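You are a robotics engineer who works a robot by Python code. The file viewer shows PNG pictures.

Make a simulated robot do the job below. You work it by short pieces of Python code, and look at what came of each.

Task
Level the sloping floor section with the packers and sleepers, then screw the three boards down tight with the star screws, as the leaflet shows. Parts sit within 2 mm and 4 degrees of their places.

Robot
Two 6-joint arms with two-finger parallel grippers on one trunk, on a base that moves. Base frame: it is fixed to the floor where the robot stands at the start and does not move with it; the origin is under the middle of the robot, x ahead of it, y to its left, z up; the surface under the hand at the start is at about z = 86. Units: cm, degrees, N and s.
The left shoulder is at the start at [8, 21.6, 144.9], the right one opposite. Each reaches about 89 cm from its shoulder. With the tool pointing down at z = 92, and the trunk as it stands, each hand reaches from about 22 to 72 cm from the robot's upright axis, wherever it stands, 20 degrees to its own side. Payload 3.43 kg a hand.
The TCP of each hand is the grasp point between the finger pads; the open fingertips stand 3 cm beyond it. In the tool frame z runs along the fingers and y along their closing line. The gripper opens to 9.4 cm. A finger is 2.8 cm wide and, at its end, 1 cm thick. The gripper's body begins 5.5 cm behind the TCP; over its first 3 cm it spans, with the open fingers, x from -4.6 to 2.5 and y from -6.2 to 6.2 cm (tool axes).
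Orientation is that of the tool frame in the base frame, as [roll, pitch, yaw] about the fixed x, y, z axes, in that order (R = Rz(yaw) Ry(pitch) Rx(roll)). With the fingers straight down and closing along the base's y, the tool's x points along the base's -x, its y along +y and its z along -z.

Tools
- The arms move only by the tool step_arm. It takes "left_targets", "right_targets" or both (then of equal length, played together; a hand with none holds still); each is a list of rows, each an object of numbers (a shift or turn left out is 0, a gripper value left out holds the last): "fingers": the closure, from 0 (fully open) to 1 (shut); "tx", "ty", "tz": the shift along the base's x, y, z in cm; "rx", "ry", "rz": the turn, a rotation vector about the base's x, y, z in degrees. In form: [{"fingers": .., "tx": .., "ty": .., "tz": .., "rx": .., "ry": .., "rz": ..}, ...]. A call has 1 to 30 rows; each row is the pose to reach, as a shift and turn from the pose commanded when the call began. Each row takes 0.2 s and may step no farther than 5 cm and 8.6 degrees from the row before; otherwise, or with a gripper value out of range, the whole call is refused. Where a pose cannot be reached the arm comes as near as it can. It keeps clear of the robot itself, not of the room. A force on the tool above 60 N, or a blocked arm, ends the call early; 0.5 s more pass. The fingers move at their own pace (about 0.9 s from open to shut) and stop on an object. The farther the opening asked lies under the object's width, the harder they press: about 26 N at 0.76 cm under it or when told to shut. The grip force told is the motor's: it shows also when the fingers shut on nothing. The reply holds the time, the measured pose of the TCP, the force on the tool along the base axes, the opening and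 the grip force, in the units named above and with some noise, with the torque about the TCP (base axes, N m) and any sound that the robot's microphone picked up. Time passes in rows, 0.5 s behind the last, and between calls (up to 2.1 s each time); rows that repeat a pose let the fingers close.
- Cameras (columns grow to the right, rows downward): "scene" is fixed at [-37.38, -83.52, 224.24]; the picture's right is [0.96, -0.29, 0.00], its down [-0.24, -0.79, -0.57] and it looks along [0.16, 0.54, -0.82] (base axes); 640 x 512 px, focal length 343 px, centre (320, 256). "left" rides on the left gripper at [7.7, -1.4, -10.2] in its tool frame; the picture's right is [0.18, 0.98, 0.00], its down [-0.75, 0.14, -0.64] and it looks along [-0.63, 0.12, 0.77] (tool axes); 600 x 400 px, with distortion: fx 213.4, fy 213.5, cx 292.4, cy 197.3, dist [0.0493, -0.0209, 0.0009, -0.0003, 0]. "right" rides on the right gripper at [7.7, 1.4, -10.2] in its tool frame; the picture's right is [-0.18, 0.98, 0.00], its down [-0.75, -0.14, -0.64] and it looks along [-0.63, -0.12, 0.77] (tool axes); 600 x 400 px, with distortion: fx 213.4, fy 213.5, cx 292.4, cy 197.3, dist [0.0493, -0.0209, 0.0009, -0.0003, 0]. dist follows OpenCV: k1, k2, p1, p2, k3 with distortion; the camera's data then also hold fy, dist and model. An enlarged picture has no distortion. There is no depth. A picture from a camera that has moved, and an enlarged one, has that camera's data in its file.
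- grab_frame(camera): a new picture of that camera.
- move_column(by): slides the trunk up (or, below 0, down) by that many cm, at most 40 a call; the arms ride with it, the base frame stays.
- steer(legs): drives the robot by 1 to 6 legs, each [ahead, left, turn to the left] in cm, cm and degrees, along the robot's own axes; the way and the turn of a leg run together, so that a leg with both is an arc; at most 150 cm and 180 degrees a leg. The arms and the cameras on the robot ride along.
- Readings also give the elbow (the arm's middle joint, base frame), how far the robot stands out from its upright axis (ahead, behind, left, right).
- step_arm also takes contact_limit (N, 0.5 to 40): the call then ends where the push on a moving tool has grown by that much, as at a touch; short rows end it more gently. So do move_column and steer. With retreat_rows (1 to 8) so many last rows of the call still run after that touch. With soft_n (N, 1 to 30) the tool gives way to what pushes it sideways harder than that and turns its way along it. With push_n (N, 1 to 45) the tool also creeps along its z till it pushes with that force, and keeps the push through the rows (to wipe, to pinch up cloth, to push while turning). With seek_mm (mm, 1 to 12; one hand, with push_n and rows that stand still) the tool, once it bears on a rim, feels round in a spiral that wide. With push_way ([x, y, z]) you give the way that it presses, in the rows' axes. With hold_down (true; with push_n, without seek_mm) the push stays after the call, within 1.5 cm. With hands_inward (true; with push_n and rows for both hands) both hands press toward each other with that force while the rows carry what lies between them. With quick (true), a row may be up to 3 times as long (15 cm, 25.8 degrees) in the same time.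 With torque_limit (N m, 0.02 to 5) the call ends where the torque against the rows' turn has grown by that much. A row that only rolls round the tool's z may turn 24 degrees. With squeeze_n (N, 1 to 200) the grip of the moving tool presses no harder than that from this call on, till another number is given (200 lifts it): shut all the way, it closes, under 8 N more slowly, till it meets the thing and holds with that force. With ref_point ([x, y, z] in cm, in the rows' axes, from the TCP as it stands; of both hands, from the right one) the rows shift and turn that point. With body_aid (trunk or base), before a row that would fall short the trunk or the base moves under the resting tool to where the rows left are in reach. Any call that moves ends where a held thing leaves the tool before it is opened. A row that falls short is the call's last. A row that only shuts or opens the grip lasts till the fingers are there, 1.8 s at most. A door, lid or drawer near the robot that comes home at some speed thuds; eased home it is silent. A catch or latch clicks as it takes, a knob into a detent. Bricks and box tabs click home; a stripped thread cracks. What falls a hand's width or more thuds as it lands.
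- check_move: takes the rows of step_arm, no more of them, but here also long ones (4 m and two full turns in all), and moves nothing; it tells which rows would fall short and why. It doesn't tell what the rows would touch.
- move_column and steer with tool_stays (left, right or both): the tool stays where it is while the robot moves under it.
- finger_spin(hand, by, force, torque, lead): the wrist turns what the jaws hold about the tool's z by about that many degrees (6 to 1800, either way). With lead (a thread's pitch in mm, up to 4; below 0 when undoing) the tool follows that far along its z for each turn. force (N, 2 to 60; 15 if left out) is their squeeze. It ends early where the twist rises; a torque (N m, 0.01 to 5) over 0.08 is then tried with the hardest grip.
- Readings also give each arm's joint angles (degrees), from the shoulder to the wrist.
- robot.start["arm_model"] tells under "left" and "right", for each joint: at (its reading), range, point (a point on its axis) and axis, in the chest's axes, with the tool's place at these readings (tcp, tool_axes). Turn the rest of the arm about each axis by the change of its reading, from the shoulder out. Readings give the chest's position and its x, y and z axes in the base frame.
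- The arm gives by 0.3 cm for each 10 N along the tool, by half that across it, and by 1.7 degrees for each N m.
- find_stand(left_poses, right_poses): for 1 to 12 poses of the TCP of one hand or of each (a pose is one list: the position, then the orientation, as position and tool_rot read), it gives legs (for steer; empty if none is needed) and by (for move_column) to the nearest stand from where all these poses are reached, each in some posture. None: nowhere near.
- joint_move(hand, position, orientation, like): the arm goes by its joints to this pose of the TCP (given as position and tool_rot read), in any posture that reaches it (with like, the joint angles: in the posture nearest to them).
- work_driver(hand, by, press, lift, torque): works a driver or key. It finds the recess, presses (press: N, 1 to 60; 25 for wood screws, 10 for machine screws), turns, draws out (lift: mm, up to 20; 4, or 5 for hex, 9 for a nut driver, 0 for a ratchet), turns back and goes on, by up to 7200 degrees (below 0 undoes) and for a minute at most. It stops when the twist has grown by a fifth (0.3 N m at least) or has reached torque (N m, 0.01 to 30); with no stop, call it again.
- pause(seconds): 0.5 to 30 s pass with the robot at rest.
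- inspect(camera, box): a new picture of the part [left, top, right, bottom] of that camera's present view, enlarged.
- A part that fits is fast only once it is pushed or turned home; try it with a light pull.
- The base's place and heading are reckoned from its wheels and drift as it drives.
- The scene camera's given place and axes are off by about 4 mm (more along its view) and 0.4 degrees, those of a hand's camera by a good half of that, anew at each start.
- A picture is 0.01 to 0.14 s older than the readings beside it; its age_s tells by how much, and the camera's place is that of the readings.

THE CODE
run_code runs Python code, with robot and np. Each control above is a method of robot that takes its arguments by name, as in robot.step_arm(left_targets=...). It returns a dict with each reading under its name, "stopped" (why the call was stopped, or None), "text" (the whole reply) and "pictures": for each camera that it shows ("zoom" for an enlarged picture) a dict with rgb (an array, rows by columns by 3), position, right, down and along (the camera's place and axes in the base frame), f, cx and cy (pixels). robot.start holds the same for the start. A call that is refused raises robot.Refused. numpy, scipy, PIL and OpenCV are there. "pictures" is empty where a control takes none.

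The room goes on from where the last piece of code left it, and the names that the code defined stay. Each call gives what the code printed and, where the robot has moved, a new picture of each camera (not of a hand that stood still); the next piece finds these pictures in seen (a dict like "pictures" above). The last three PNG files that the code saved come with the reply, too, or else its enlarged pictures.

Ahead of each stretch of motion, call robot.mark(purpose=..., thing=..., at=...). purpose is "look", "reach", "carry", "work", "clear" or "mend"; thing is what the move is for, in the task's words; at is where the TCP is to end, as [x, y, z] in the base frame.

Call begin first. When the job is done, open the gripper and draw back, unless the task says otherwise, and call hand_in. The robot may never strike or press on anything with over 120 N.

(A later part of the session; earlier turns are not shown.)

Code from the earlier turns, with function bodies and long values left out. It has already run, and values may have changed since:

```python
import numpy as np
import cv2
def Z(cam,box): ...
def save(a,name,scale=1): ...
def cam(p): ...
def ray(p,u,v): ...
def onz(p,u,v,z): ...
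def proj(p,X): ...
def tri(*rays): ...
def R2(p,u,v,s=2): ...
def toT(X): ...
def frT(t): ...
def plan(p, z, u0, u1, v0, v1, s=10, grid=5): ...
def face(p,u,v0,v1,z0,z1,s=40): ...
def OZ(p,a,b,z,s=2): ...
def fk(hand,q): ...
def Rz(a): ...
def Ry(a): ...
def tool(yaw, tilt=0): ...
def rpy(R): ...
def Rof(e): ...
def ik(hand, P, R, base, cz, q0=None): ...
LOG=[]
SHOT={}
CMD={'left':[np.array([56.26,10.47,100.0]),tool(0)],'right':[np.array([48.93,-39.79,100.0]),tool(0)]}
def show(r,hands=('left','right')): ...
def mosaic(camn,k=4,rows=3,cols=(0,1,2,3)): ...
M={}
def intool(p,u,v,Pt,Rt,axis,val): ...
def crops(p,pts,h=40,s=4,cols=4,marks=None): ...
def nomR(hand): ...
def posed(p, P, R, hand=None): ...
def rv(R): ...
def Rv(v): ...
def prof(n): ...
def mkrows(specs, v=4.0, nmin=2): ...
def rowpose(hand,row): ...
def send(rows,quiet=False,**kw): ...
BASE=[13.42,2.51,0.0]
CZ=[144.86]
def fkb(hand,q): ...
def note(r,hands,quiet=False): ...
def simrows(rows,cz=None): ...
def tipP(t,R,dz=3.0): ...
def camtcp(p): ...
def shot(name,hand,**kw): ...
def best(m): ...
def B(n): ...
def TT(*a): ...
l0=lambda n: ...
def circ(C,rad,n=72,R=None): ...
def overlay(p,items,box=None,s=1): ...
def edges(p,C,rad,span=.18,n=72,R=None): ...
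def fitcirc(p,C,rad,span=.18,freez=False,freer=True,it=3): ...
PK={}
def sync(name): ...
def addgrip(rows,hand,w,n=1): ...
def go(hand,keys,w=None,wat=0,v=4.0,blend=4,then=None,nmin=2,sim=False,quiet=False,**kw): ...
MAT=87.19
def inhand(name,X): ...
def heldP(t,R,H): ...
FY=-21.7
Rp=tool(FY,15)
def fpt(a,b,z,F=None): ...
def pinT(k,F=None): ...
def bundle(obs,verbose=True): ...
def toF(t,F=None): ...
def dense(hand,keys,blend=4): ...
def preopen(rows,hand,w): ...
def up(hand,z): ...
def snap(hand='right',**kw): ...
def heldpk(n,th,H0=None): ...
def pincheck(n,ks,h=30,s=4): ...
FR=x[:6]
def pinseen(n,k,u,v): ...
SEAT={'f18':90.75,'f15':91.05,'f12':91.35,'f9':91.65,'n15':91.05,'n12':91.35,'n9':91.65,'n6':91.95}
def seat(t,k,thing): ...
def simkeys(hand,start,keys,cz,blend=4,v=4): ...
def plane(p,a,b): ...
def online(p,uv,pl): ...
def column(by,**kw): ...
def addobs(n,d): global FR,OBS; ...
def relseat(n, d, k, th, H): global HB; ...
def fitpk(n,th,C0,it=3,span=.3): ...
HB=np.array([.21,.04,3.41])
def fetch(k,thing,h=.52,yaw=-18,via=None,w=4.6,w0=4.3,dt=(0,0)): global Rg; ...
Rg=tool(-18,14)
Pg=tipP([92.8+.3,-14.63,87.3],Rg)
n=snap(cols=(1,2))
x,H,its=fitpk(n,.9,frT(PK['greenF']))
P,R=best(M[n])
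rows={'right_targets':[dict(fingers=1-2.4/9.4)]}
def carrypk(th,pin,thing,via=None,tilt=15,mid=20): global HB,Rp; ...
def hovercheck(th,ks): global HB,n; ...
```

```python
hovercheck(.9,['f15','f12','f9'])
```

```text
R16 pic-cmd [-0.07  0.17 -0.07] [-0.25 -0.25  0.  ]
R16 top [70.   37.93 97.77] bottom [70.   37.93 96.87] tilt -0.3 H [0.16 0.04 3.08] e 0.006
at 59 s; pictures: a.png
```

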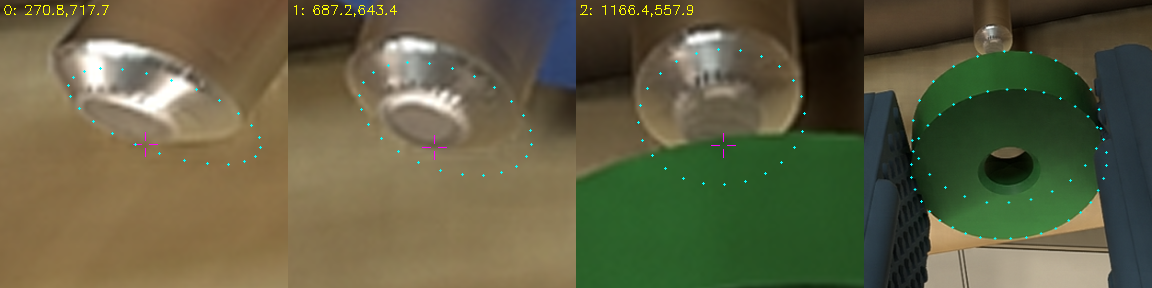

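```python
def seat(t,k,thing,lim=8,below=.45):
    R=CMD['right'][1]
    keys=[(heldP([t[0],t[1],96.5],R,HB),R),(heldP([t[0],t[1],SEAT[k]-below],R,HB),R)]
    robot.mark(purpose='carry',thing=thing,at=(keys[-1][0]+[0,0,below]).tolist())
    r=go('right',keys,v=.5,blend=.3,contact_limit=lim,quiet=True)
    print('F',r['right_ft_force'],'packer bottom',toT(np.array(r['right_position'])+CMD['right'][1]@HB),'expected',SEAT[k]);return r
t=relseat(n,dict(f15=(266.3,711.4),f12=(684.9,637.9),f9=(1165.6,552.7)),'f9',.9,HB)
r=seat(t+[-.03,0,0],'f9','green packer')
```

```text
FR [59.68 23.36 -3.35 18.86 10.01 94.69] mount [-0.05 -0.03 -0.    0.07 -0.06  0.12]
pose adj [0.02 0.01 0.01] [-0.   -0.    0.01]
pin [69.97 37.79 94.69] [69.97 37.79 94.69] packer [70.12 37.92 97.78]
CMD reset right
t 62.1 stopped stopped in row 14 (right hand): the force on the tool changed by as much as was asked; the commanded pose now lies on the row's line, as far along as the tool got chest [13.3, 2.45, 138.81] ["stopped in row 14 (right hand): the force on the tool changed by as much as was asked; the commanded pose now lies on the row's line, as far along as the tool got"]
F [0.4, 0.6, 1.2] packer bottom [70.06 37.72 91.55] expected 91.65
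at 62 s; pictures: scene, right
```

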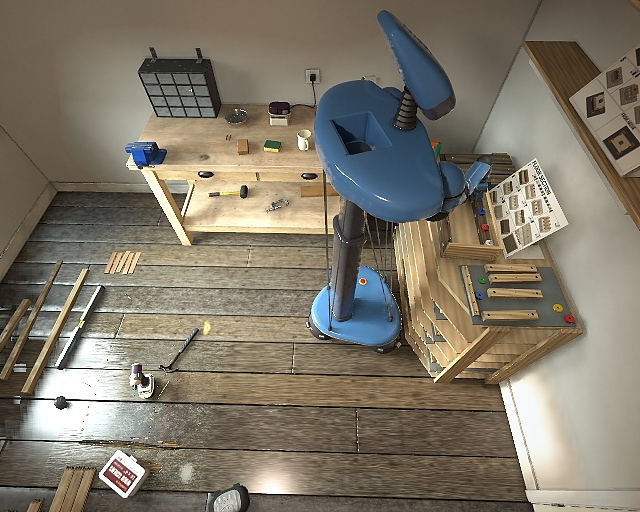

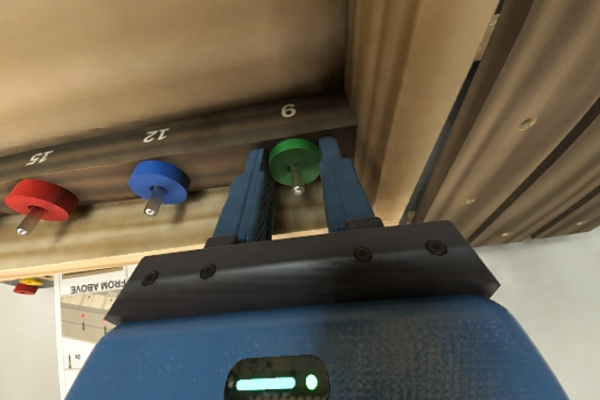

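```python
n=snap();save(M[n]['rgb'][::4,::4],'a.png')
ET=np.array([.21,0,2.64])
def graspP(t,R,clear=.15,fwd=.15,z0=None):
    # TCP so that the fingers' lowest corner is 'clear' above z0 and their middle 'fwd' ahead of t
    z0=MAT if z0 is None else z0
    f=-R[:,0].copy();f[2]=0;f/=np.linalg.norm(f)
    P=frT([t[0],t[1],0])+fwd*f-R@ET;P[2]=z0+clear-(R@ET)[2]+1.36*abs(R[2,0]);return P
Rg=tool(-31,20);Pg=graspP(PK['red2'],Rg,.2);Rm=tool(FY+3,20)
print(ik('right',Pg,Rg,BASE,133.8)[0])
keys=[(up('right',101.2),CMD['right'][1],.6),(tipP([69.5,25,98.4],Rm),Rm),(tipP([71,-3,98.4],Rm),Rm),(Pg+[0,0,7],Rg)]
rows=mkrows({'right':dict(keys=keys,blend=[1.8,5,8],w=4.6,wat=.4)});preopen(rows,'right',4.2);simrows(rows)
ck=robot.check_move(**rows)['text'];print(ck);assert 'every row' in ck
robot.mark(purpose='reach',thing='red packer',at=Pg.tolist())
r=send(rows);r=column(-5)
```

```text
R17 pic-cmd [-0.16  0.02  0.11] [-0.02  0.01 -0.1 ]
[ 31.84  53.85   0.    32.4    0.32 -66.26  -0.92]
right 25 rows; margin 6.9 err 0.00 minJ4 35 elbow z 104 end q [ 32.  53.   0.  38.   0. -71.  -1.] elbowT [ 56.41 -18.94 119.89]
every row is in reach
right cmdT [ 94.13 -28.13  97.41] meas-cmd [-0.18 -0.28 -0.15] [-0.27  0.28  0.06] fk-cmd [-0.09 -0.11 -0.02] [-0.14  0.3   0.13] 
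   F [-0.3, 0.8, 0.0] M [-0.01, 0.01, -0.02] w 4.61 gf 0.1 q [31.9, 52.9, 0.0, 37.8, 0.1, -70.9, -1.1]
t 68.0 stopped None chest [13.3, 2.45, 138.82] []
right cmdT [ 94.13 -28.13  92.41] meas-cmd [-0.08 -0.18 -0.19] [-0.27  0.28  0.06] fk-cmd [-0.03 -0.15 -0.12] [-0.19  0.22  0.13] 
   F [0.3, -0.3, 0.2] M [0.0, 0.0, -0.03] w 4.61 gf 0.1 q [31.9, 53.1, 0.0, 37.2, 0.1, -70.4, -1.1]
t 69.2 stopped None chest [13.28, 2.52, 133.98] []
at 69 s; pictures: scene, right, left, a.png
```

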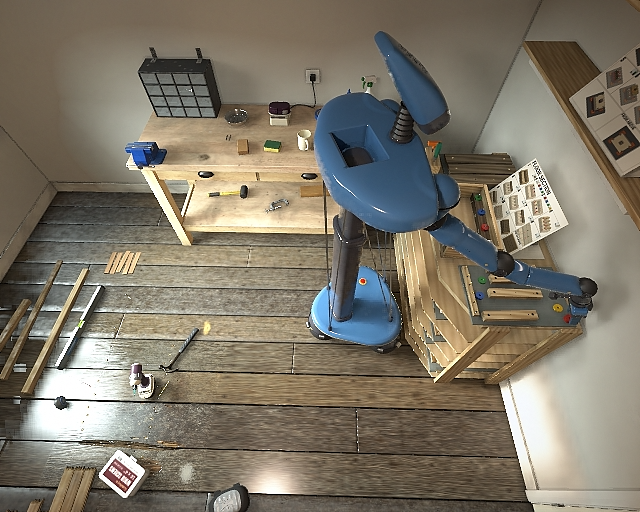

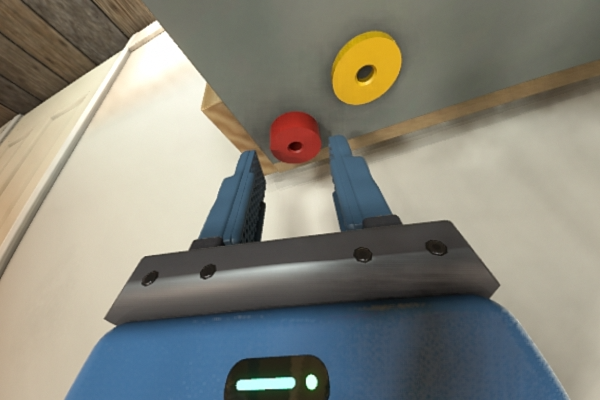

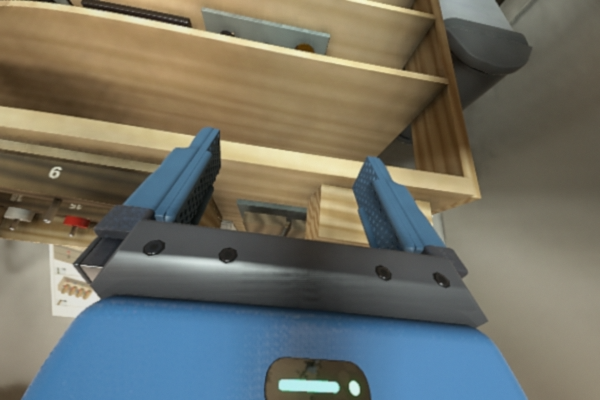

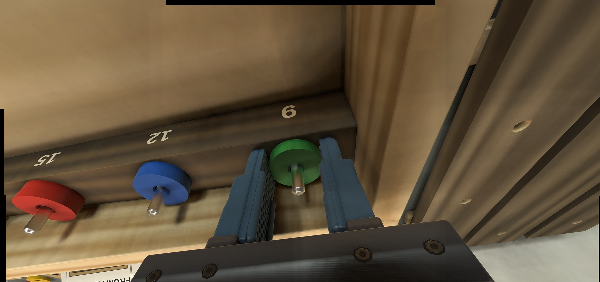

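```python
n=snap(cols=(1,2));x,H,its=fitpk(n,1.5,frT(PK['red2']),span=.2);PK['red2']=toT(x[:3]);mat=x[2]-1.5
x2,H,its2=fitpk(n,.6,frT(PK['yellow']),span=.2);print(PK['yellow'])
save(overlay(B(n),its+its2,s=.8),'a.png')
R=CMD['right'][1];Pg=graspP(PK['red2'],R,.2,z0=mat)
r=go('right',[(Pg,R)],v=1.2,then=2.4)
```

```text
R18 pic-cmd [-0.21 -0.17 -0.06] [-0.15  0.29 -0.07]
R18 top [ 94.72 -28.27  88.52] bottom [ 94.72 -28.27  87.02] tilt 0.2 H [1.23 0.21 5.15] e 0.004
R18 top [ 92.18 -23.02  87.65] bottom [ 92.18 -23.02  87.05] tilt 0.1 H [4.64 4.76 3.86] e 0.000
[ 92.18 -23.08  87.79]
right cmdT [ 94.19 -28.13  90.24] meas-cmd [ 0.01 -0.07  0.04] [-0.07  0.03  0.  ] fk-cmd [ 0.03  0.05 -0.05] [ 0.01 -0.04 -0.02] 
   F [-0.5, 0.0, 1.1] M [0.01, 0.04, -0.02] w 3.42 gf 25.3 q [31.7, 54.5, 0.0, 30.6, 0.0, -65.2, -0.8]
t 70.7 stopped None chest [13.3, 2.52, 133.98] []
at 71 s; pictures: scene, right, a.png
```

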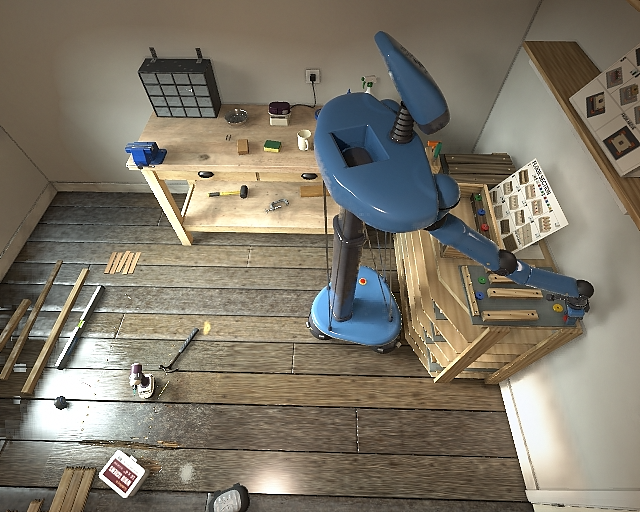

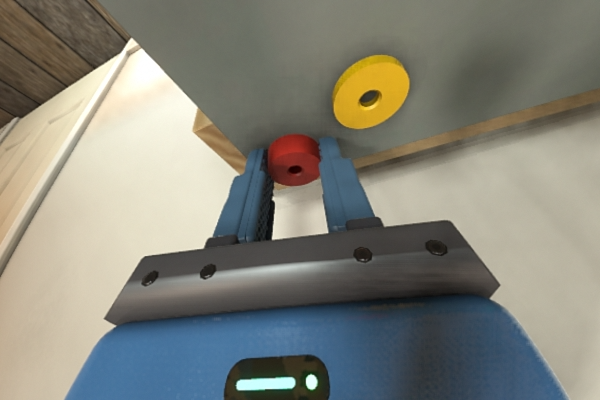

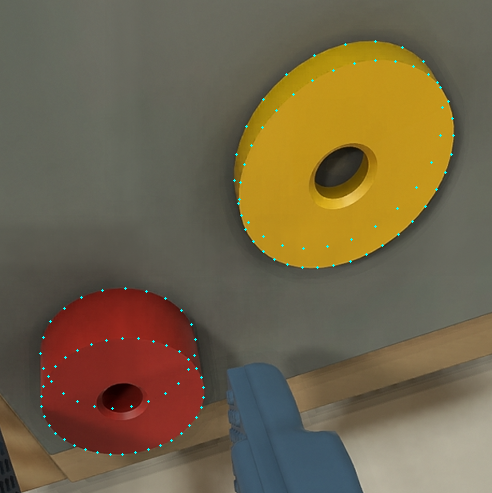

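```python
CZ[0]=133.98
def column(by,**kw):
    r=robot.move_column(by=by,**kw);LOG.append(r)
    new=(CZ[0]+by+2*(r['chest position'][2]+.03))/3;d=new-CZ[0];CZ[0]=new
    if 'tool_stays' not in kw:
        for h in CMD: CMD[h][0]=CMD[h][0]+[0,0,d]
    note(r,['right']);return r
n=snap(cols=(1,2));x,HB,its=fitpk(n,1.5,frT(PK['red2']),span=.2);save(overlay(B(n),its),'a.png')
Rp=tool(FY,20);tp=pinT('n15');Pe=heldP([tp[0],tp[1],97.0],Rp,HB)
robot.mark(purpose='carry',thing='red packer',at=Pe.tolist())
r=column(15)
keys=[(heldP([62,-2,99.5],Rp,HB),Rp),(Pe,Rp)]
rows=mkrows({'right':dict(keys=keys,blend=8)});simrows(rows)
ck=robot.check_move(**rows)['text'];print(ck);assert 'every row' in ck
r=send(rows)
```

```text
R19 pic-cmd [-0.04 -0.02  0.15] [ 0.04  0.07 -0.04]
R19 top [ 94.77 -28.24  88.62] bottom [ 94.77 -28.24  87.12] tilt 0.0 H [0.53 0.04 3.21] e 0.001
right cmdT [ 94.19 -28.13 105.27] meas-cmd [-0.11  0.04 -0.15] [0.03 0.19 0.02] fk-cmd [-0.    0.06  0.04] [ 0.01 -0.04 -0.  ] 
   F [-0.1, -0.6, -0.5] M [0.03, 0.01, 0.01] w 3.42 gf 25.4 q [31.7, 54.3, 0.0, 31.1, 0.0, -65.5, -0.8]
t 73.1 stopped None chest [13.29, 2.55, 148.87] []
right 18 rows; margin 18.0 err 0.00 minJ4 39 elbow z 113 end q [-35. -14.   0. 123. -17. -97.  53.] elbowT [ 23.1  -15.72 112.89]
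every row is in reach
right cmdT [ 48.79   8.92 100.2 ] meas-cmd [-0.02  0.03 -0.01] [ 0.04  0.09 -0.3 ] fk-cmd [-0.05  0.05  0.1 ] [ 0.19  0.01 -0.27] 
   F [0.2, -0.5, -0.2] M [-0.03, -0.01, -0.05] w 3.42 gf 25.8 q [-35.4, -14.1, 0.0, 122.8, -16.7, -97.2, 53.6]
t 77.1 stopped None chest [13.26, 2.57, 148.88] []
at 77 s; pictures: scene, right, left, a.png
```

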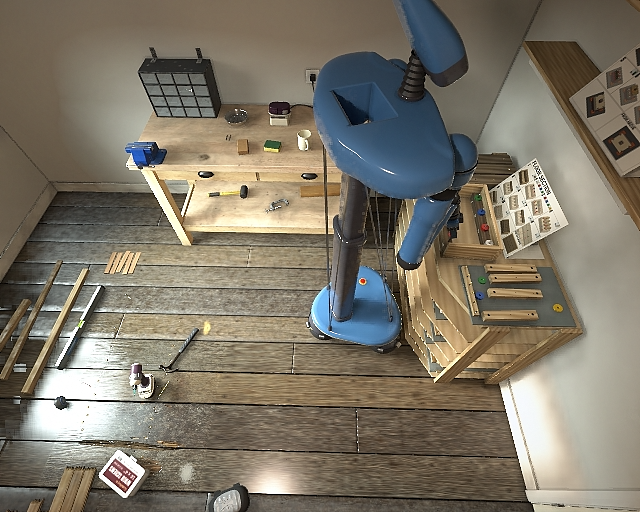

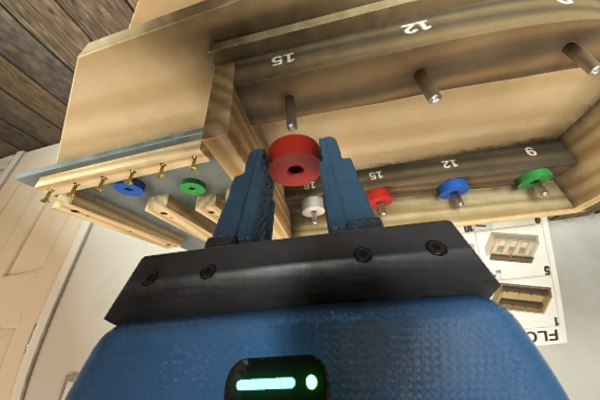

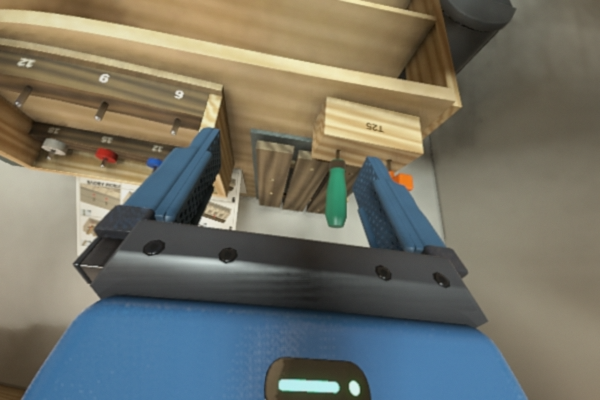

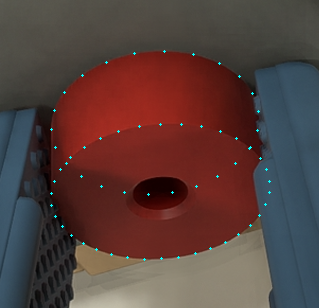

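```python
hovercheck(1.5,['n15','n12','n9','f15'])
```

```text
R20 pic-cmd [-0.09  0.21  0.02] [ 0.13  0.05 -0.3 ]
R20 top [49.32  8.98 98.55] bottom [49.32  8.98 97.05] tilt -0.1 H [0.52 0.03 3.21] e 0.006
at 77 s; pictures: a.png
```

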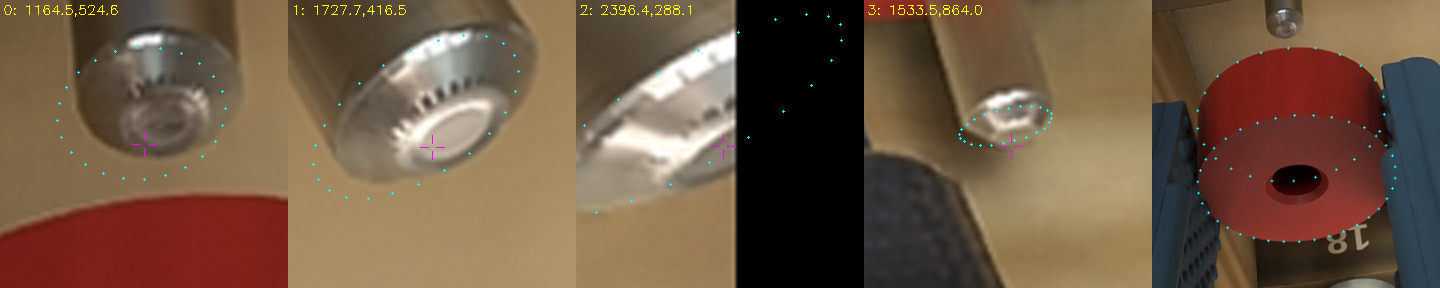

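```python
t=relseat(n,dict(n15=(1169.7,519.9),n12=(1733.2,413.5),f15=(1533.8,860)),'n15',1.5,HB)
r=seat(t,'n15','red packer')
```

```text
FR [59.7  23.37 -3.37 18.84 10.   94.71] mount [-0.03 -0.03  0.    0.21 -0.08  0.09]
pose adj [-0.03 -0.03  0.02] [-0.01 -0.01  0.01]
pin [49.41  8.97 94.71] [49.41  8.96 94.71] packer [49.43  8.91 98.57]
CMD reset right
t 80.7 stopped stopped in row 15 (right hand): the force on the tool changed by as much as was asked; the commanded pose now lies on the row's line, as far along as the tool got chest [13.26, 2.58, 148.87] ["stopped in row 15 (right hand): the force on the tool changed by as much as was asked; the commanded pose now lies on the row's line, as far along as the tool got"]
F [0.0, -1.1, 1.0] packer bottom [49.43  8.93 90.98] expected 91.05
at 81 s; pictures: scene, right
```

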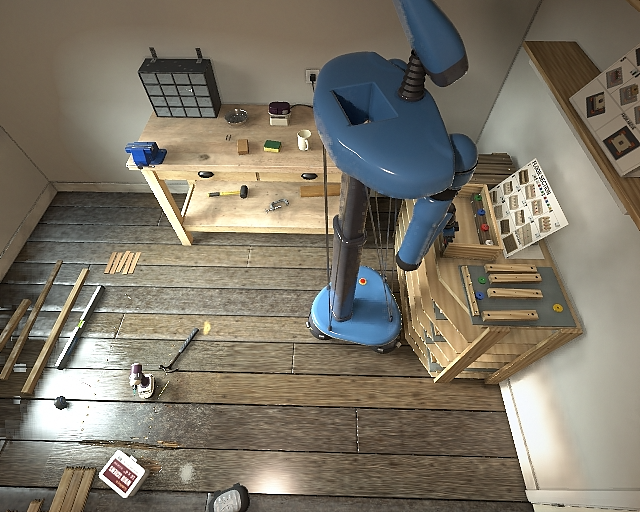

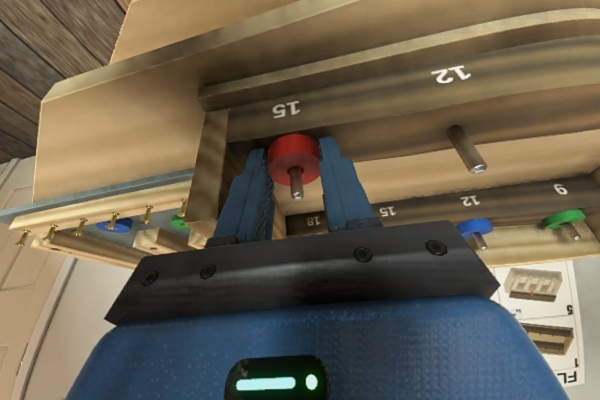

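```python
n=snap(cols=(0,1,2));
r0=posed(SHOT['R0']['zr'],np.array([48.93,-39.79,100.0]),tool(0),'right');r0=dict(r0,cx=r0['cx']-.5,cy=r0['cy']-.5)
C,_,e=fitcirc(r0,onz(r0,263,183,MAT+1.2),1.8,freer=False);print('blueN R0',toT(C),e);PK['blueN']=toT(C)
for k in ('blueN','greenN'):
    C,_,e=fitcirc(B('R20'),frT(PK[k]),1.8,freer=False,span=.3);print(k,'R20',toT(C),e)
C,_,e=fitcirc(B('R4'),frT(PK['greenN']),1.8,freer=False,span=.3);print('greenN R4',toT(C),e,PK['greenN'])
save(M['R20']['rgb'][560:960,0:900],'a.png',1.5)
SC0=[(232,201),(418,229),(596,254),(767,279),(931,302),(1089,326)]
for a,b in SC0: print([toT(OZ(r0,a,b,z)) for z in (90.5,91)])
```

```text
R21 pic-cmd [-0.04  0.02  0.03] [ 0.05 -0.13 -0.14]
blueN R0 [ 59.28 -18.09  88.39] 0.009980081709209436
blueN R20 [ 58.99 -17.84  88.39] 0.014852431584577315
greenN R20 [62.16 -9.78 88.09] 0.011545200035525817
greenN R4 [62.28 -9.85 88.09] 0.003621326570501698 [ 62.38 -10.01  88.09]
[array([ 55.44, -26.57,  90.5 ]), array([ 55.33, -26.5 ,  91.  ])]
[array([ 55.47, -22.11,  90.5 ]), array([ 55.36, -22.16,  91.  ])]
[array([ 55.46, -17.68,  90.5 ]), array([ 55.35, -17.84,  91.  ])]
[array([ 55.48, -13.23,  90.5 ]), array([ 55.37, -13.51,  91.  ])]
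[array([55.47, -8.81, 90.5 ]), array([55.36, -9.2 , 91.  ])]
[array([55.51, -4.35, 90.5 ]), array([55.4 , -4.85, 91.  ])]
at 81 s; pictures: a.png
```

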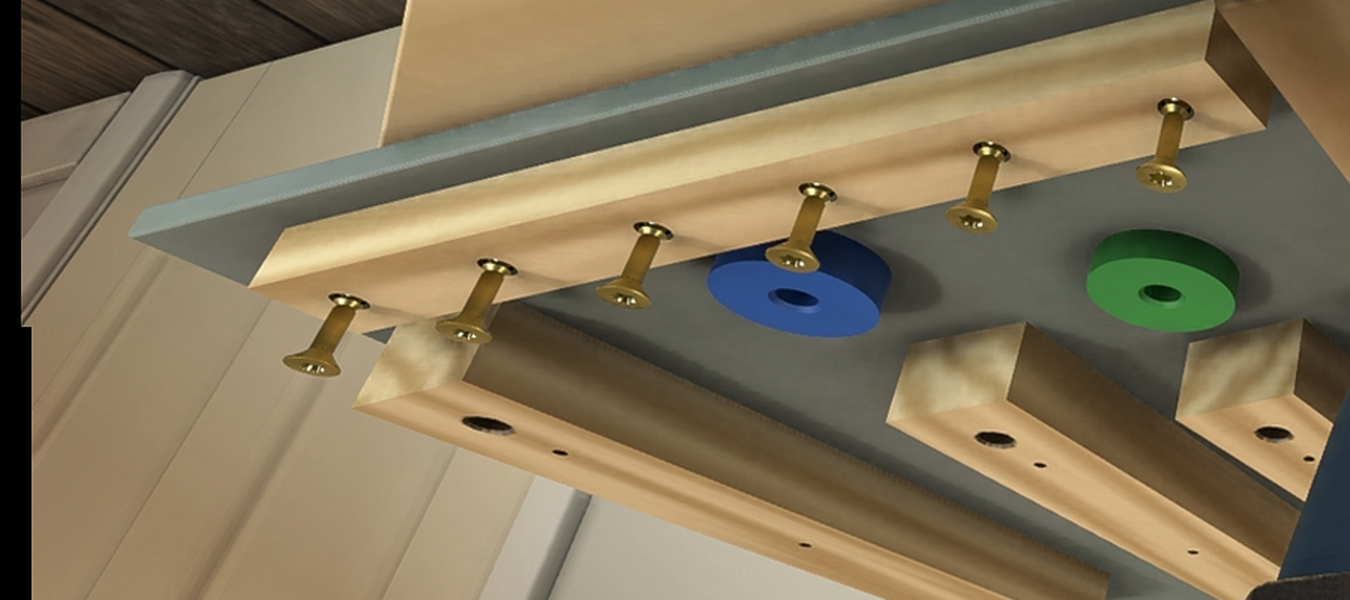

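```python
PK['blueN']=np.array([59.2,-18.0,88.39]);PK['greenN']=np.array([62.33,-9.96,88.09])
def fetch(k,thing,R,via,clear=.15,w=4.8,w0=4.2,fwd=.1,zup=100.8):
    Pg=graspP(PK[k],R,clear,fwd,z0=MAT-.03)
    keys=[(up('right',zup),CMD['right'][1],.6)]+via+[(Pg+[0,0,7.5],R),(Pg,R,.45)]
    rows=mkrows({'right':dict(keys=keys,blend=[1.8]+[5]*(len(keys)-3)+[3],w=w,wat=.4)});addgrip(rows,'right',2.4);preopen(rows,'right',w0);simrows(rows)
    ck=robot.check_move(**rows)['text'];print(ck)
    if 'every row' not in ck: return
    robot.mark(purpose='reach',thing=thing,at=Pg.tolist())
    return send(rows)
Rg=tool(-18,4);Rm=tool(-20,10)
r=fetch('blueN','blue packer',Rg,[(tipP([55,-6,98.2],Rm),Rm)]);save(np.zeros((8,8,3)),'a.png')
```

```text
right 18 rows; margin 12.4 err 0.00 minJ4 98 elbow z 113 end q [ 30.  -5.   0.  98.   1. -89. -12.] elbowT [ 26.63 -11.59 112.52]
every row is in reach
right cmdT [ 59.33 -18.    90.05] meas-cmd [-0.13 -0.09 -0.12] [-0.06 -0.19  0.1 ] fk-cmd [ 0.07 -0.01  0.05] [-0.02 -0.21  0.11] 
   F [0.0, -0.3, 0.1] M [0.01, -0.04, 0.02] w 3.42 gf 25.4 q [29.6, -5.2, 0.0, 98.3, 0.9, -89.0, -11.7]
t 85.5 stopped None chest [13.26, 2.57, 148.88] []
at 86 s; pictures: scene, right, a.png
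```

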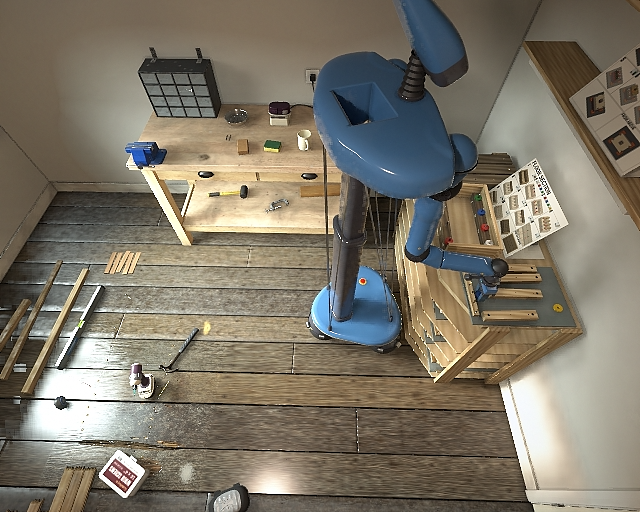

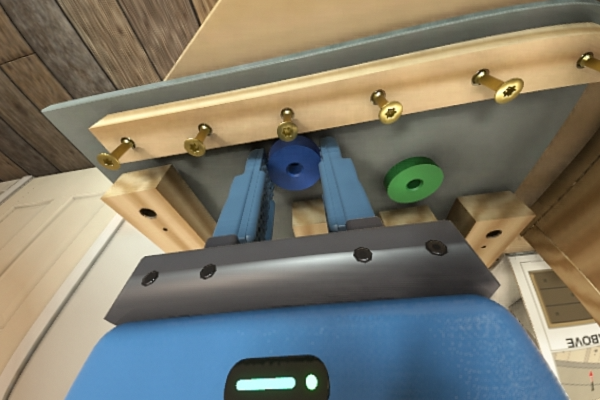

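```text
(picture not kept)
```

```python
def carrypk(th,pin,thing,via,tilt,mid,lift=9):
    global HB,Rp,ng
    n=ng=snap();P,R=best(M[n]);C=P+R@ET;C[2]=MAT+th
    C,_,_=fitcirc(B(n),C,1.8,span=.35,freer=False);x,HB,its=fitpk(n,th,C,span=.15);save(overlay(B(n),its),'a.png')
    Rp=tool(FY,tilt);tp=pinT(pin);Rm=tool(FY+1,mid);P=CMD['right'][0]
    keys=[(P+[0,0,lift],CMD['right'][1],.7)]+[(heldP(a,Rm,HB),Rm) for a in via]+[(heldP([tp[0],tp[1],96.9],Rp,HB),Rp)]
    rows=mkrows({'right':dict(keys=keys,blend=[3.5]+[5]*(len(keys)-3)+[2.5])});simrows(rows)
    ck=robot.check_move(**rows)['text'];print(ck)
    if 'every row' not in ck: return
    robot.mark(purpose='carry',thing=thing,at=keys[-1][0].tolist())
    return send(rows)
r=carrypk(1.2,'n12','blue packer',[[55,-5,98.3],[50.8,12,97.8]],4,8)
C,_,e=fitcirc(B(ng),frT(PK['greenN']),1.8,freez=True,span=.3);print('greenN',toT(C),e);PK['greenN']=toT(C);NSCR=ng
```

```text
R22 pic-cmd [-0.11 -0.06 -0.08] [-0.04 -0.21  0.03]
R22 top [ 59.21 -18.01  88.38] bottom [ 59.21 -18.01  87.18] tilt 0.1 H [0.31 0.04 2.83] e 0.001
right 15 rows; margin 7.7 err 0.00 minJ4 100 elbow z 113 end q [ -36.    5.    0.  105.   -4. -107.   56.] elbowT [ 30.2   -6.13 113.13]
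every row is in reach
right cmdT [50.11 18.89 99.74] meas-cmd [ 0.01 -0.06 -0.03] [-0.11  0.26  0.09] fk-cmd [ 0.04 -0.04  0.12] [-0.04  0.22  0.2 ] 
   F [-0.4, 0.0, 0.8] M [-0.02, 0.02, 0.05] w 3.42 gf 26.2 q [-35.5, 4.9, 0.0, 104.7, -3.4, -107.6, 55.9]
t 88.9 stopped None chest [13.25, 2.57, 148.88] []
greenN [62.4  -9.98 88.09] 0.002480527453699334
at 89 s; pictures: scene, right, a.png
```

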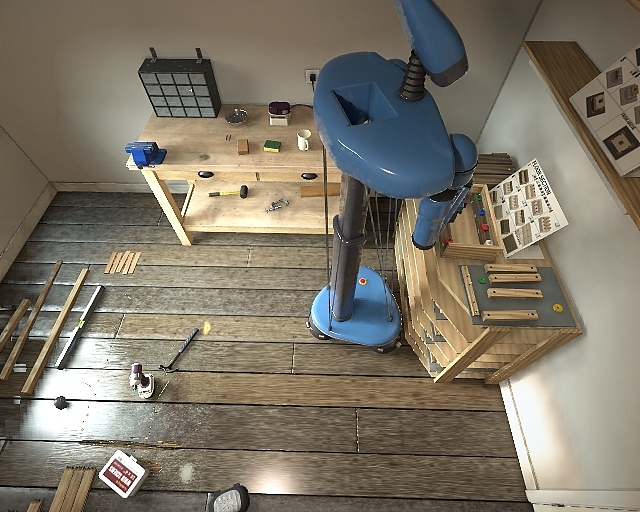

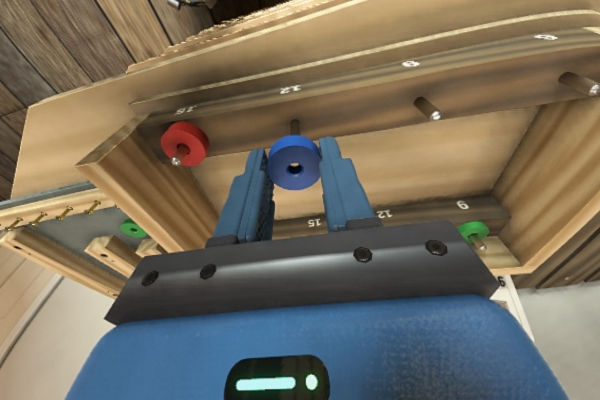

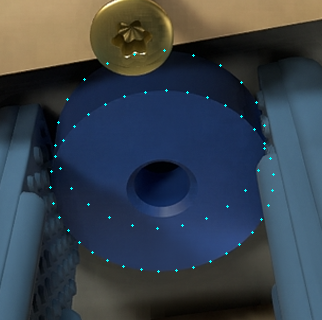

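```python
hovercheck(1.2,['n15','n12','n9','f18'])
```

```text
R23 pic-cmd [-0.23 -0.03  0.08] [-0.04  0.36  0.13]
R23 top [49.99 18.88 98.17] bottom [49.98 18.88 96.97] tilt 0.6 H [0.31 0.04 2.84] e 0.000
at 89 s; pictures: a.png
```

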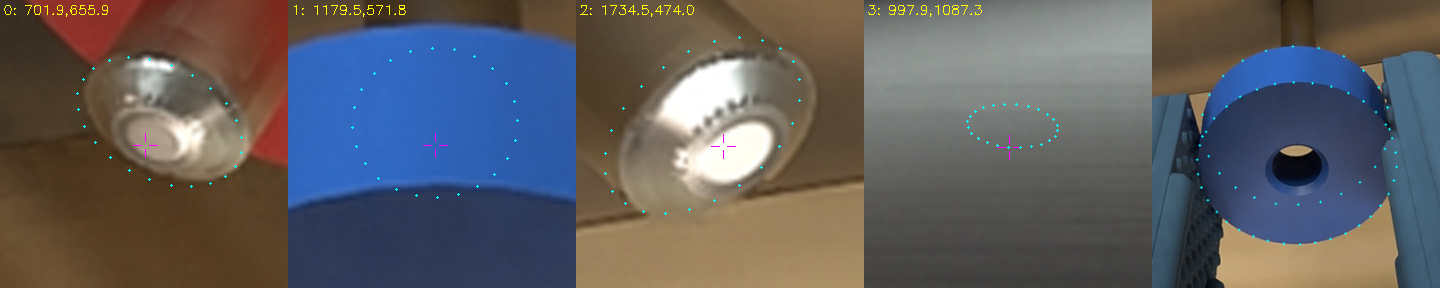

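```python
def relseat(n,d,k,th,H):
    global HB
    p,P,R=addobs(n,d);q=proj(B(n),best(M[n])[0]+best(M[n])[1]@H+[0,0,th])[0]
    top=onz(p,*q,(P+R@H)[2]+th);HB=R.T@(top-[0,0,th]-P);CMD['right']=[P.copy(),R.copy()]
    t=toT(onz(p,*d[k],FR[5])) if k in d else pinT(k);print('pin',t,pinT(k),'packer',toT(top));return t
t=relseat(n,dict(n15=(703.3,654.8),n9=(1738,475.5)),'n12',1.2,HB)
r=seat(t,'n12','blue packer')
```

```text
FR [59.71 23.38 -3.37 18.82  9.99 94.7 ] mount [-0.03 -0.03  0.02  0.2  -0.07  0.09]
pose adj [-0.06  0.   -0.04] [-0.01  0.01  0.01]
pin [50.02 18.94 94.7 ] [50.02 18.94 94.7 ] packer [50.   18.83 98.13]
CMD reset right
t 91.1 stopped stopped in row 8 (right hand): the force on the tool changed by as much as was asked; the commanded pose now lies on the row's line, as far along as the tool got chest [13.27, 2.58, 148.87] ["stopped in row 8 (right hand): the force on the tool changed by as much as was asked; the commanded pose now lies on the row's line, as far along as the tool got"]
F [-0.6, -0.4, -0.1] packer bottom [50.03 18.99 94.26] expected 91.35
at 91 s; pictures: scene, right
```

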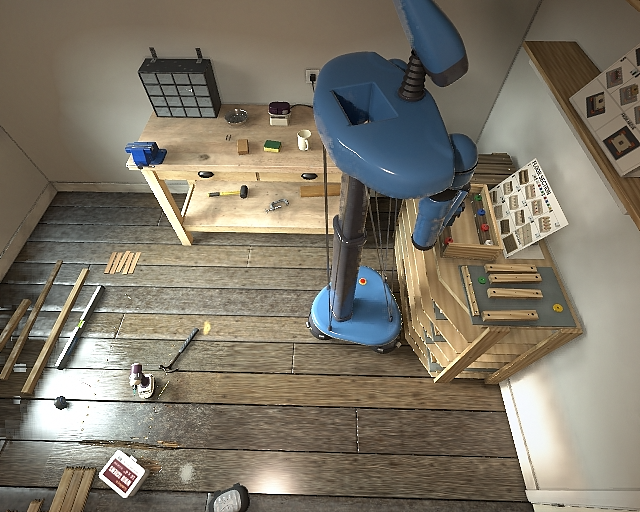

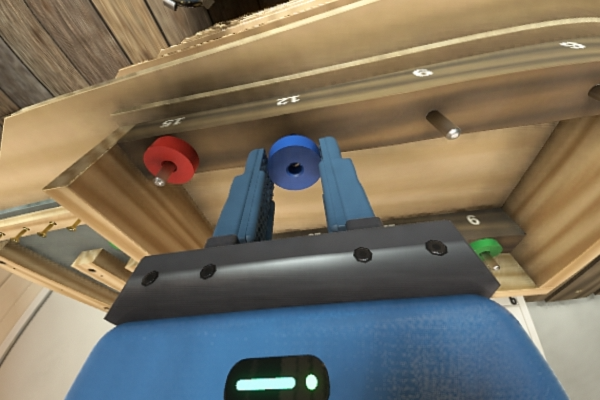

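```python
n=snap();P,R=best(M[n]);x,H,its=fitpk(n,1.2,P+R@HB+[0,0,1.2],span=.15)
its+=[circ(frT(pinT('n12')),.18,12)]
save(np.hstack([pincheck(n,['n15','n12','n9'],h=36),cv2.resize(overlay(B(n),its),(288,288))]),'a.png')
```

```text
R24 pic-cmd [-0.06  0.03  0.15] [ 0.17 -0.08 -0.08]
R24 top [49.99 19.01 95.55] bottom [49.97 19.01 94.35] tilt 0.7 H [0.31 0.04 2.84] e 0.001
at 91 s; pictures: a.png
```

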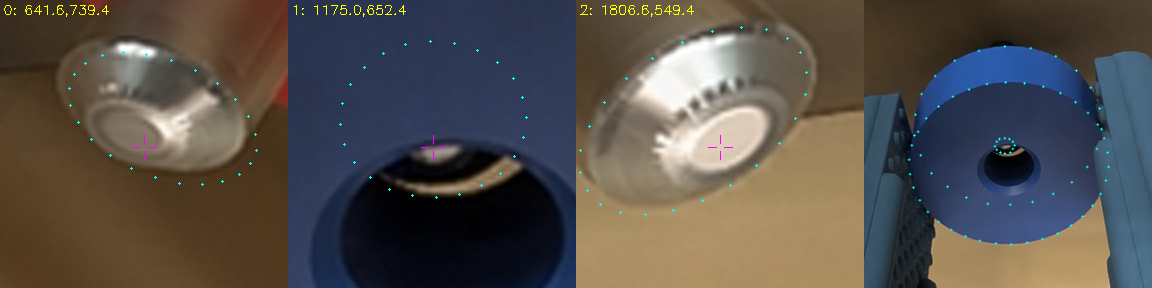

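```python
t=relseat(n,dict(n15=(637.6,735.9),n9=(1808.6,546.9)),'n12',1.2,H)
R=CMD['right'][1];t=t+[-.03,-.03,0]
keys=[(heldP([t[0],t[1],94.3],R,HB),R),(heldP([t[0],t[1],SEAT['n12']-.5],R,HB),R)]
robot.mark(purpose='carry',thing='blue packer',at=(keys[-1][0]+[0,0,.5]).tolist())
r=go('right',keys,v=.5,blend=.15,contact_limit=10,quiet=True)
print('F',r['right_ft_force'],'packer bottom',toT(np.array(r['right_position'])+CMD['right'][1]@HB))
```

```text
FR [59.71 23.37 -3.36 18.82  9.99 94.71] mount [-0.04 -0.03  0.03  0.2  -0.08  0.1 ]
pose adj [ 0.01  0.02 -0.02] [ 0. -0.  0.]
pin [50.03 18.94 94.71] [50.03 18.94 94.71] packer [50.06 19.01 95.53]
CMD reset right
t 93.8 stopped stopped in row 10 (right hand): the force on the tool changed by as much as was asked; the commanded pose now lies on the row's line, as far along as the tool got chest [13.26, 2.56, 148.87] ["stopped in row 10 (right hand): the force on the tool changed by as much as was asked; the commanded pose now lies on the row's line, as far along as the tool got"]
F [0.1, 0.1, 1.1] packer bottom [50.11 18.83 91.36]
at 94 s; pictures: scene, right
```

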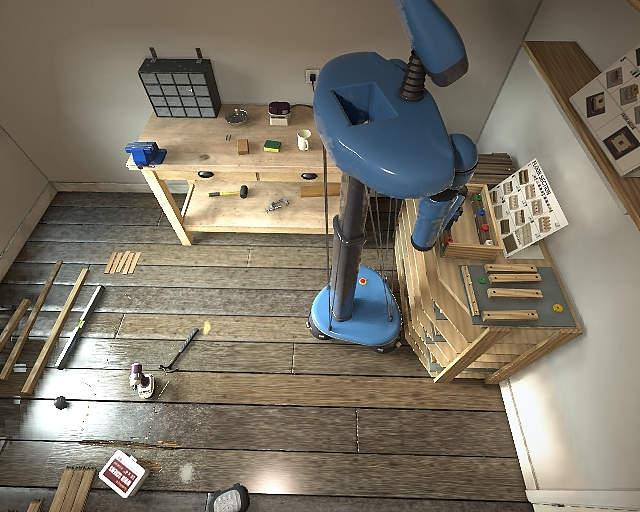

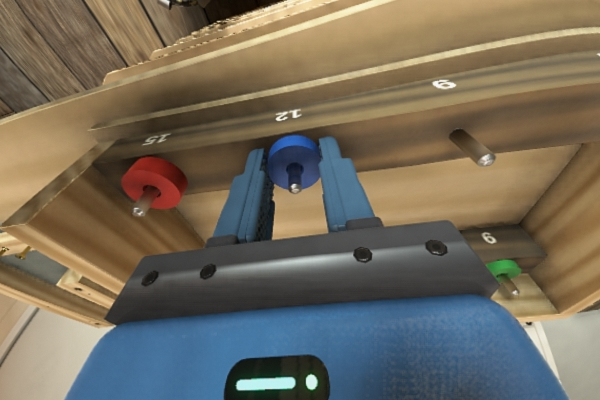

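```python
n=snap(cols=(1,2));save(np.zeros((8,8,3)),'a.png')
Rg=tool(-18,4);Rm=tool(-20,8)
r=fetch('greenN','green packer',Rg,[(tipP([54,6,98.2],Rm),Rm),(tipP([59,-5,98.0],Rm),Rm)],clear=.1,w=4.7)
```

```text
R25 pic-cmd [-0.08  0.05 -0.08] [-0.02  0.13  0.04]
right 19 rows; margin 6.1 err 0.00 minJ4 94 elbow z 113 end q [ 15.  -1.   0.  94.  -0. -89.   3.] elbowT [ 29.23 -11.38 112.64]
every row is in reach
right cmdT [62.53 -9.98 90.  ] meas-cmd [ 0.05  0.05 -0.13] [-0.06  0.44 -0.31] fk-cmd [0.19 0.09 0.06] [-0.02  0.3  -0.22] 
   F [1.2, 0.5, 4.4] M [0.01, 0.07, -0.02] w 3.43 gf 26.0 q [15.2, -0.7, 0.0, 93.5, -0.3, -89.1, 3.0]
t 98.7 stopped None chest [13.32, 2.52, 148.83] []
at 99 s; pictures: scene, right, a.png
```

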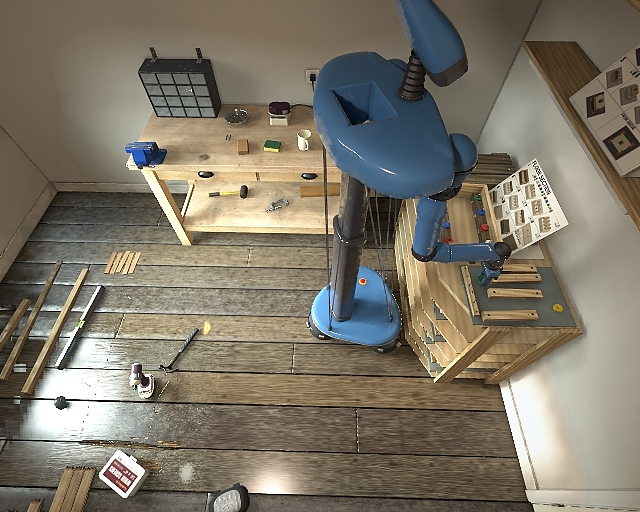

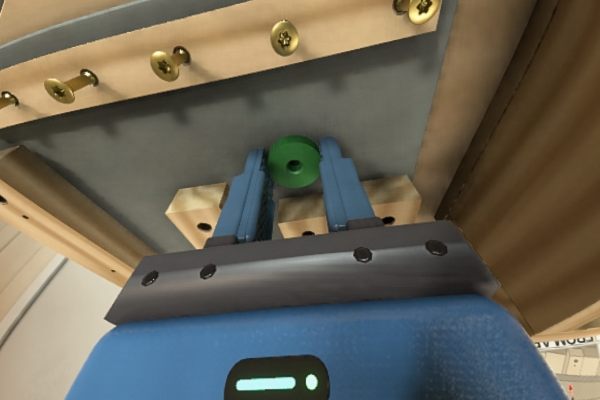

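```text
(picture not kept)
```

```python
r=carrypk(.9,'n9','green packer',[[58,-3,98.3],[51.5,20,97.8]],4,8,lift=9.5);NSCR2=ng
```

```text
R26 pic-cmd [-0.02  0.12  0.05] [-0.03  0.44 -0.33]
R26 top [62.45 -9.83 88.1 ] bottom [62.45 -9.83 87.2 ] tilt -0.1 H [0.33 0.04 2.8 ] e 0.001
right 16 rows; margin 8.7 err 0.00 minJ4 86 elbow z 113 end q [ -42.   18.    0.   86.   -4. -103.   63.] elbowT [ 33.63   1.46 115.71]
every row is in reach
right cmdT [50.74 28.87 99.71] meas-cmd [-0.09 -0.16 -0.22] [ 0.09 -0.04 -0.29] fk-cmd [-0.13 -0.04 -0.15] [ 0.   -0.04 -0.08] 
   F [-0.4, -0.1, -1.0] M [0.02, 0.03, -0.01] w 3.43 gf 25.7 q [-42.4, 18.1, 0.0, 86.4, -3.7, -102.7, 63.3]
t 102.5 stopped None chest [13.34, 2.6, 148.69] []
at 102 s; pictures: scene, right, a.png
```

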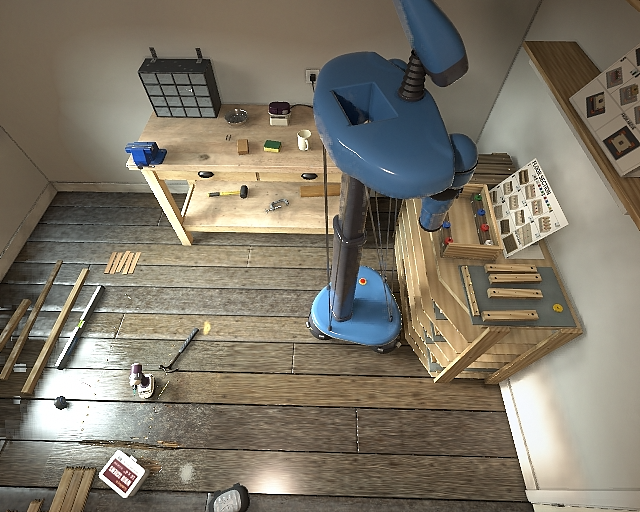

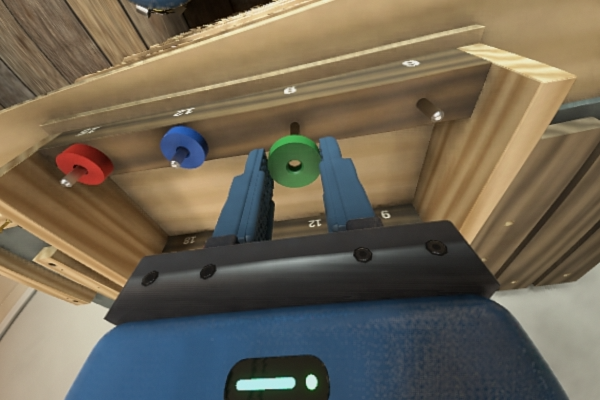

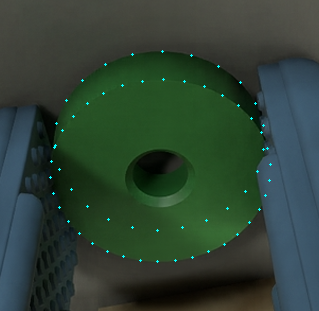

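```python
hovercheck(.9,['n15','n12','n9','n6'])
```

```text
R27 pic-cmd [-0.2  -0.09 -0.21] [ 0.01 -0.03 -0.22]
R27 top [50.5  28.79 97.62] bottom [50.51 28.79 96.72] tilt -0.2 H [0.33 0.03 2.79] e 0.001
at 102 s; pictures: a.png
```

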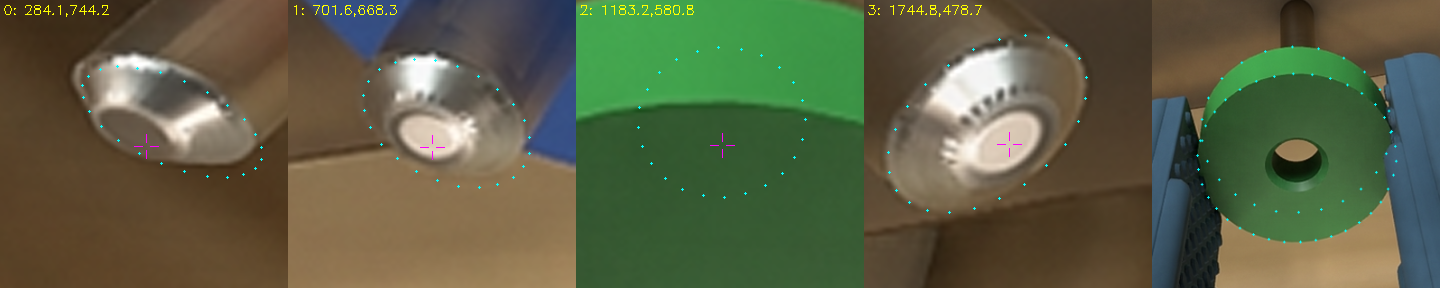

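```python
t=relseat(n,dict(n15=(280.9,740.9),n12=(700.9,665.5),n6=(1744.8,478.0)),'n9',.9,HB)
r=seat(t+[-.02,-.03,0],'n9','green packer',lim=14,below=.3)
```

```text
FR [59.71 23.38 -3.36 18.81  9.99 94.7 ] mount [-0.03 -0.03  0.03  0.19 -0.09  0.09]
pose adj [-0.03  0.03  0.  ] [ 0.01 -0.    0.01]
pin [50.62 28.91 94.7 ] [50.62 28.91 94.7 ] packer [50.54 28.79 97.62]
t 105.5 stopped None chest [13.29, 2.46, 148.86] []
F [1.2, -1.1, 5.7] packer bottom [50.61 28.82 91.7 ] expected 91.65
at 105 s; pictures: scene, right
```

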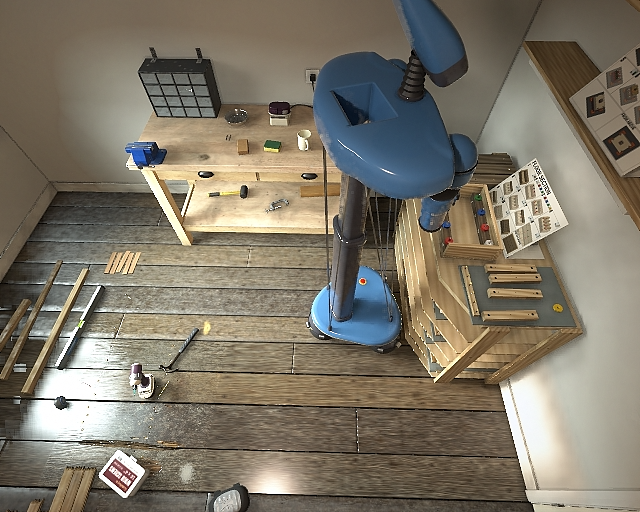

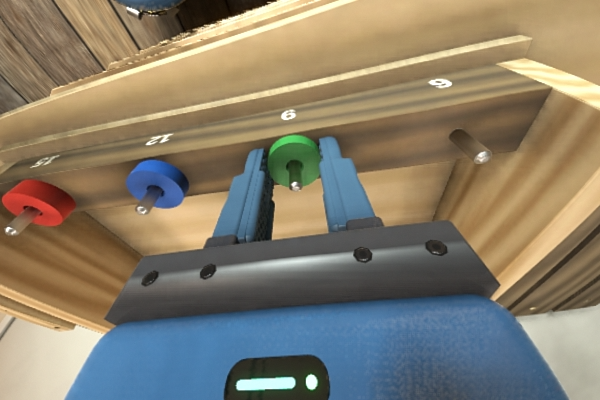

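```python
print('bench front edge',toT(onz(seen['scene'],200,170,88)),toT(onz(seen['scene'],310,171,88)))
Rg=tool(-27,7);Pg=graspP(PK['yellow'],Rg,.05,.3,z0=MAT-.05);Rm=tool(-22,10)
print(ik('right',Pg,Rg,BASE,129.9)[0])
keys=[(up('right',101),CMD['right'][1],.6),(tipP([60,8,99.5],Rm),Rm),(tipP([76,-14,103],Rg),Rg),(Pg+[0,0,21],Rg)]
rows=mkrows({'right':dict(keys=keys,blend=[1.8,8,8],w=4.7,wat=.4)});preopen(rows,'right',4.3);simrows(rows)
ck=robot.check_move(**rows)['text'];print(ck);assert 'every row' in ck
robot.mark(purpose='reach',thing='yellow packer',at=Pg.tolist())
r=send(rows);r=column(-19)
```

```text
bench front edge [-83.36  62.38  88.  ] [-19.16  63.03  88.  ]
[ 27.98  58.82   0.    30.65   0.12 -82.49  -1.  ]
right 24 rows; margin 6.5 err 0.00 minJ4 36 elbow z 113 end q [ 28.  58.   0.  36.   0. -87.  -1.] elbowT [ 58.44 -17.18 132.93]
every row is in reach
right cmdT [ 92.36 -23.11 111.  ] meas-cmd [-0.15 -0.15  0.03] [ 0.27 -0.13  0.34] fk-cmd [-0.05 -0.11  0.02] [ 0.32 -0.08  0.31] 
   F [0.1, -0.2, 0.2] M [-0.02, 0.0, -0.02] w 4.75 gf 0.0 q [28.2, 58.2, 0.0, 35.5, 0.5, -86.8, -1.5]
t 111.4 stopped None chest [13.3, 2.54, 148.98] []
right cmdT [ 92.36 -23.11  92.  ] meas-cmd [-0.01 -0.07  0.03] [ 0.27 -0.13  0.34] fk-cmd [-0.02 -0.04 -0.04] [ 0.24 -0.03  0.31] 
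   F [-0.4, 0.3, 0.0] M [0.0, -0.01, -0.01] w 4.75 gf 0.1 q [28.1, 58.2, 0.0, 35.4, 0.4, -86.7, -1.4]
t 114.3 stopped None chest [13.31, 2.44, 129.9] []
at 114 s; pictures: scene, right, left
```

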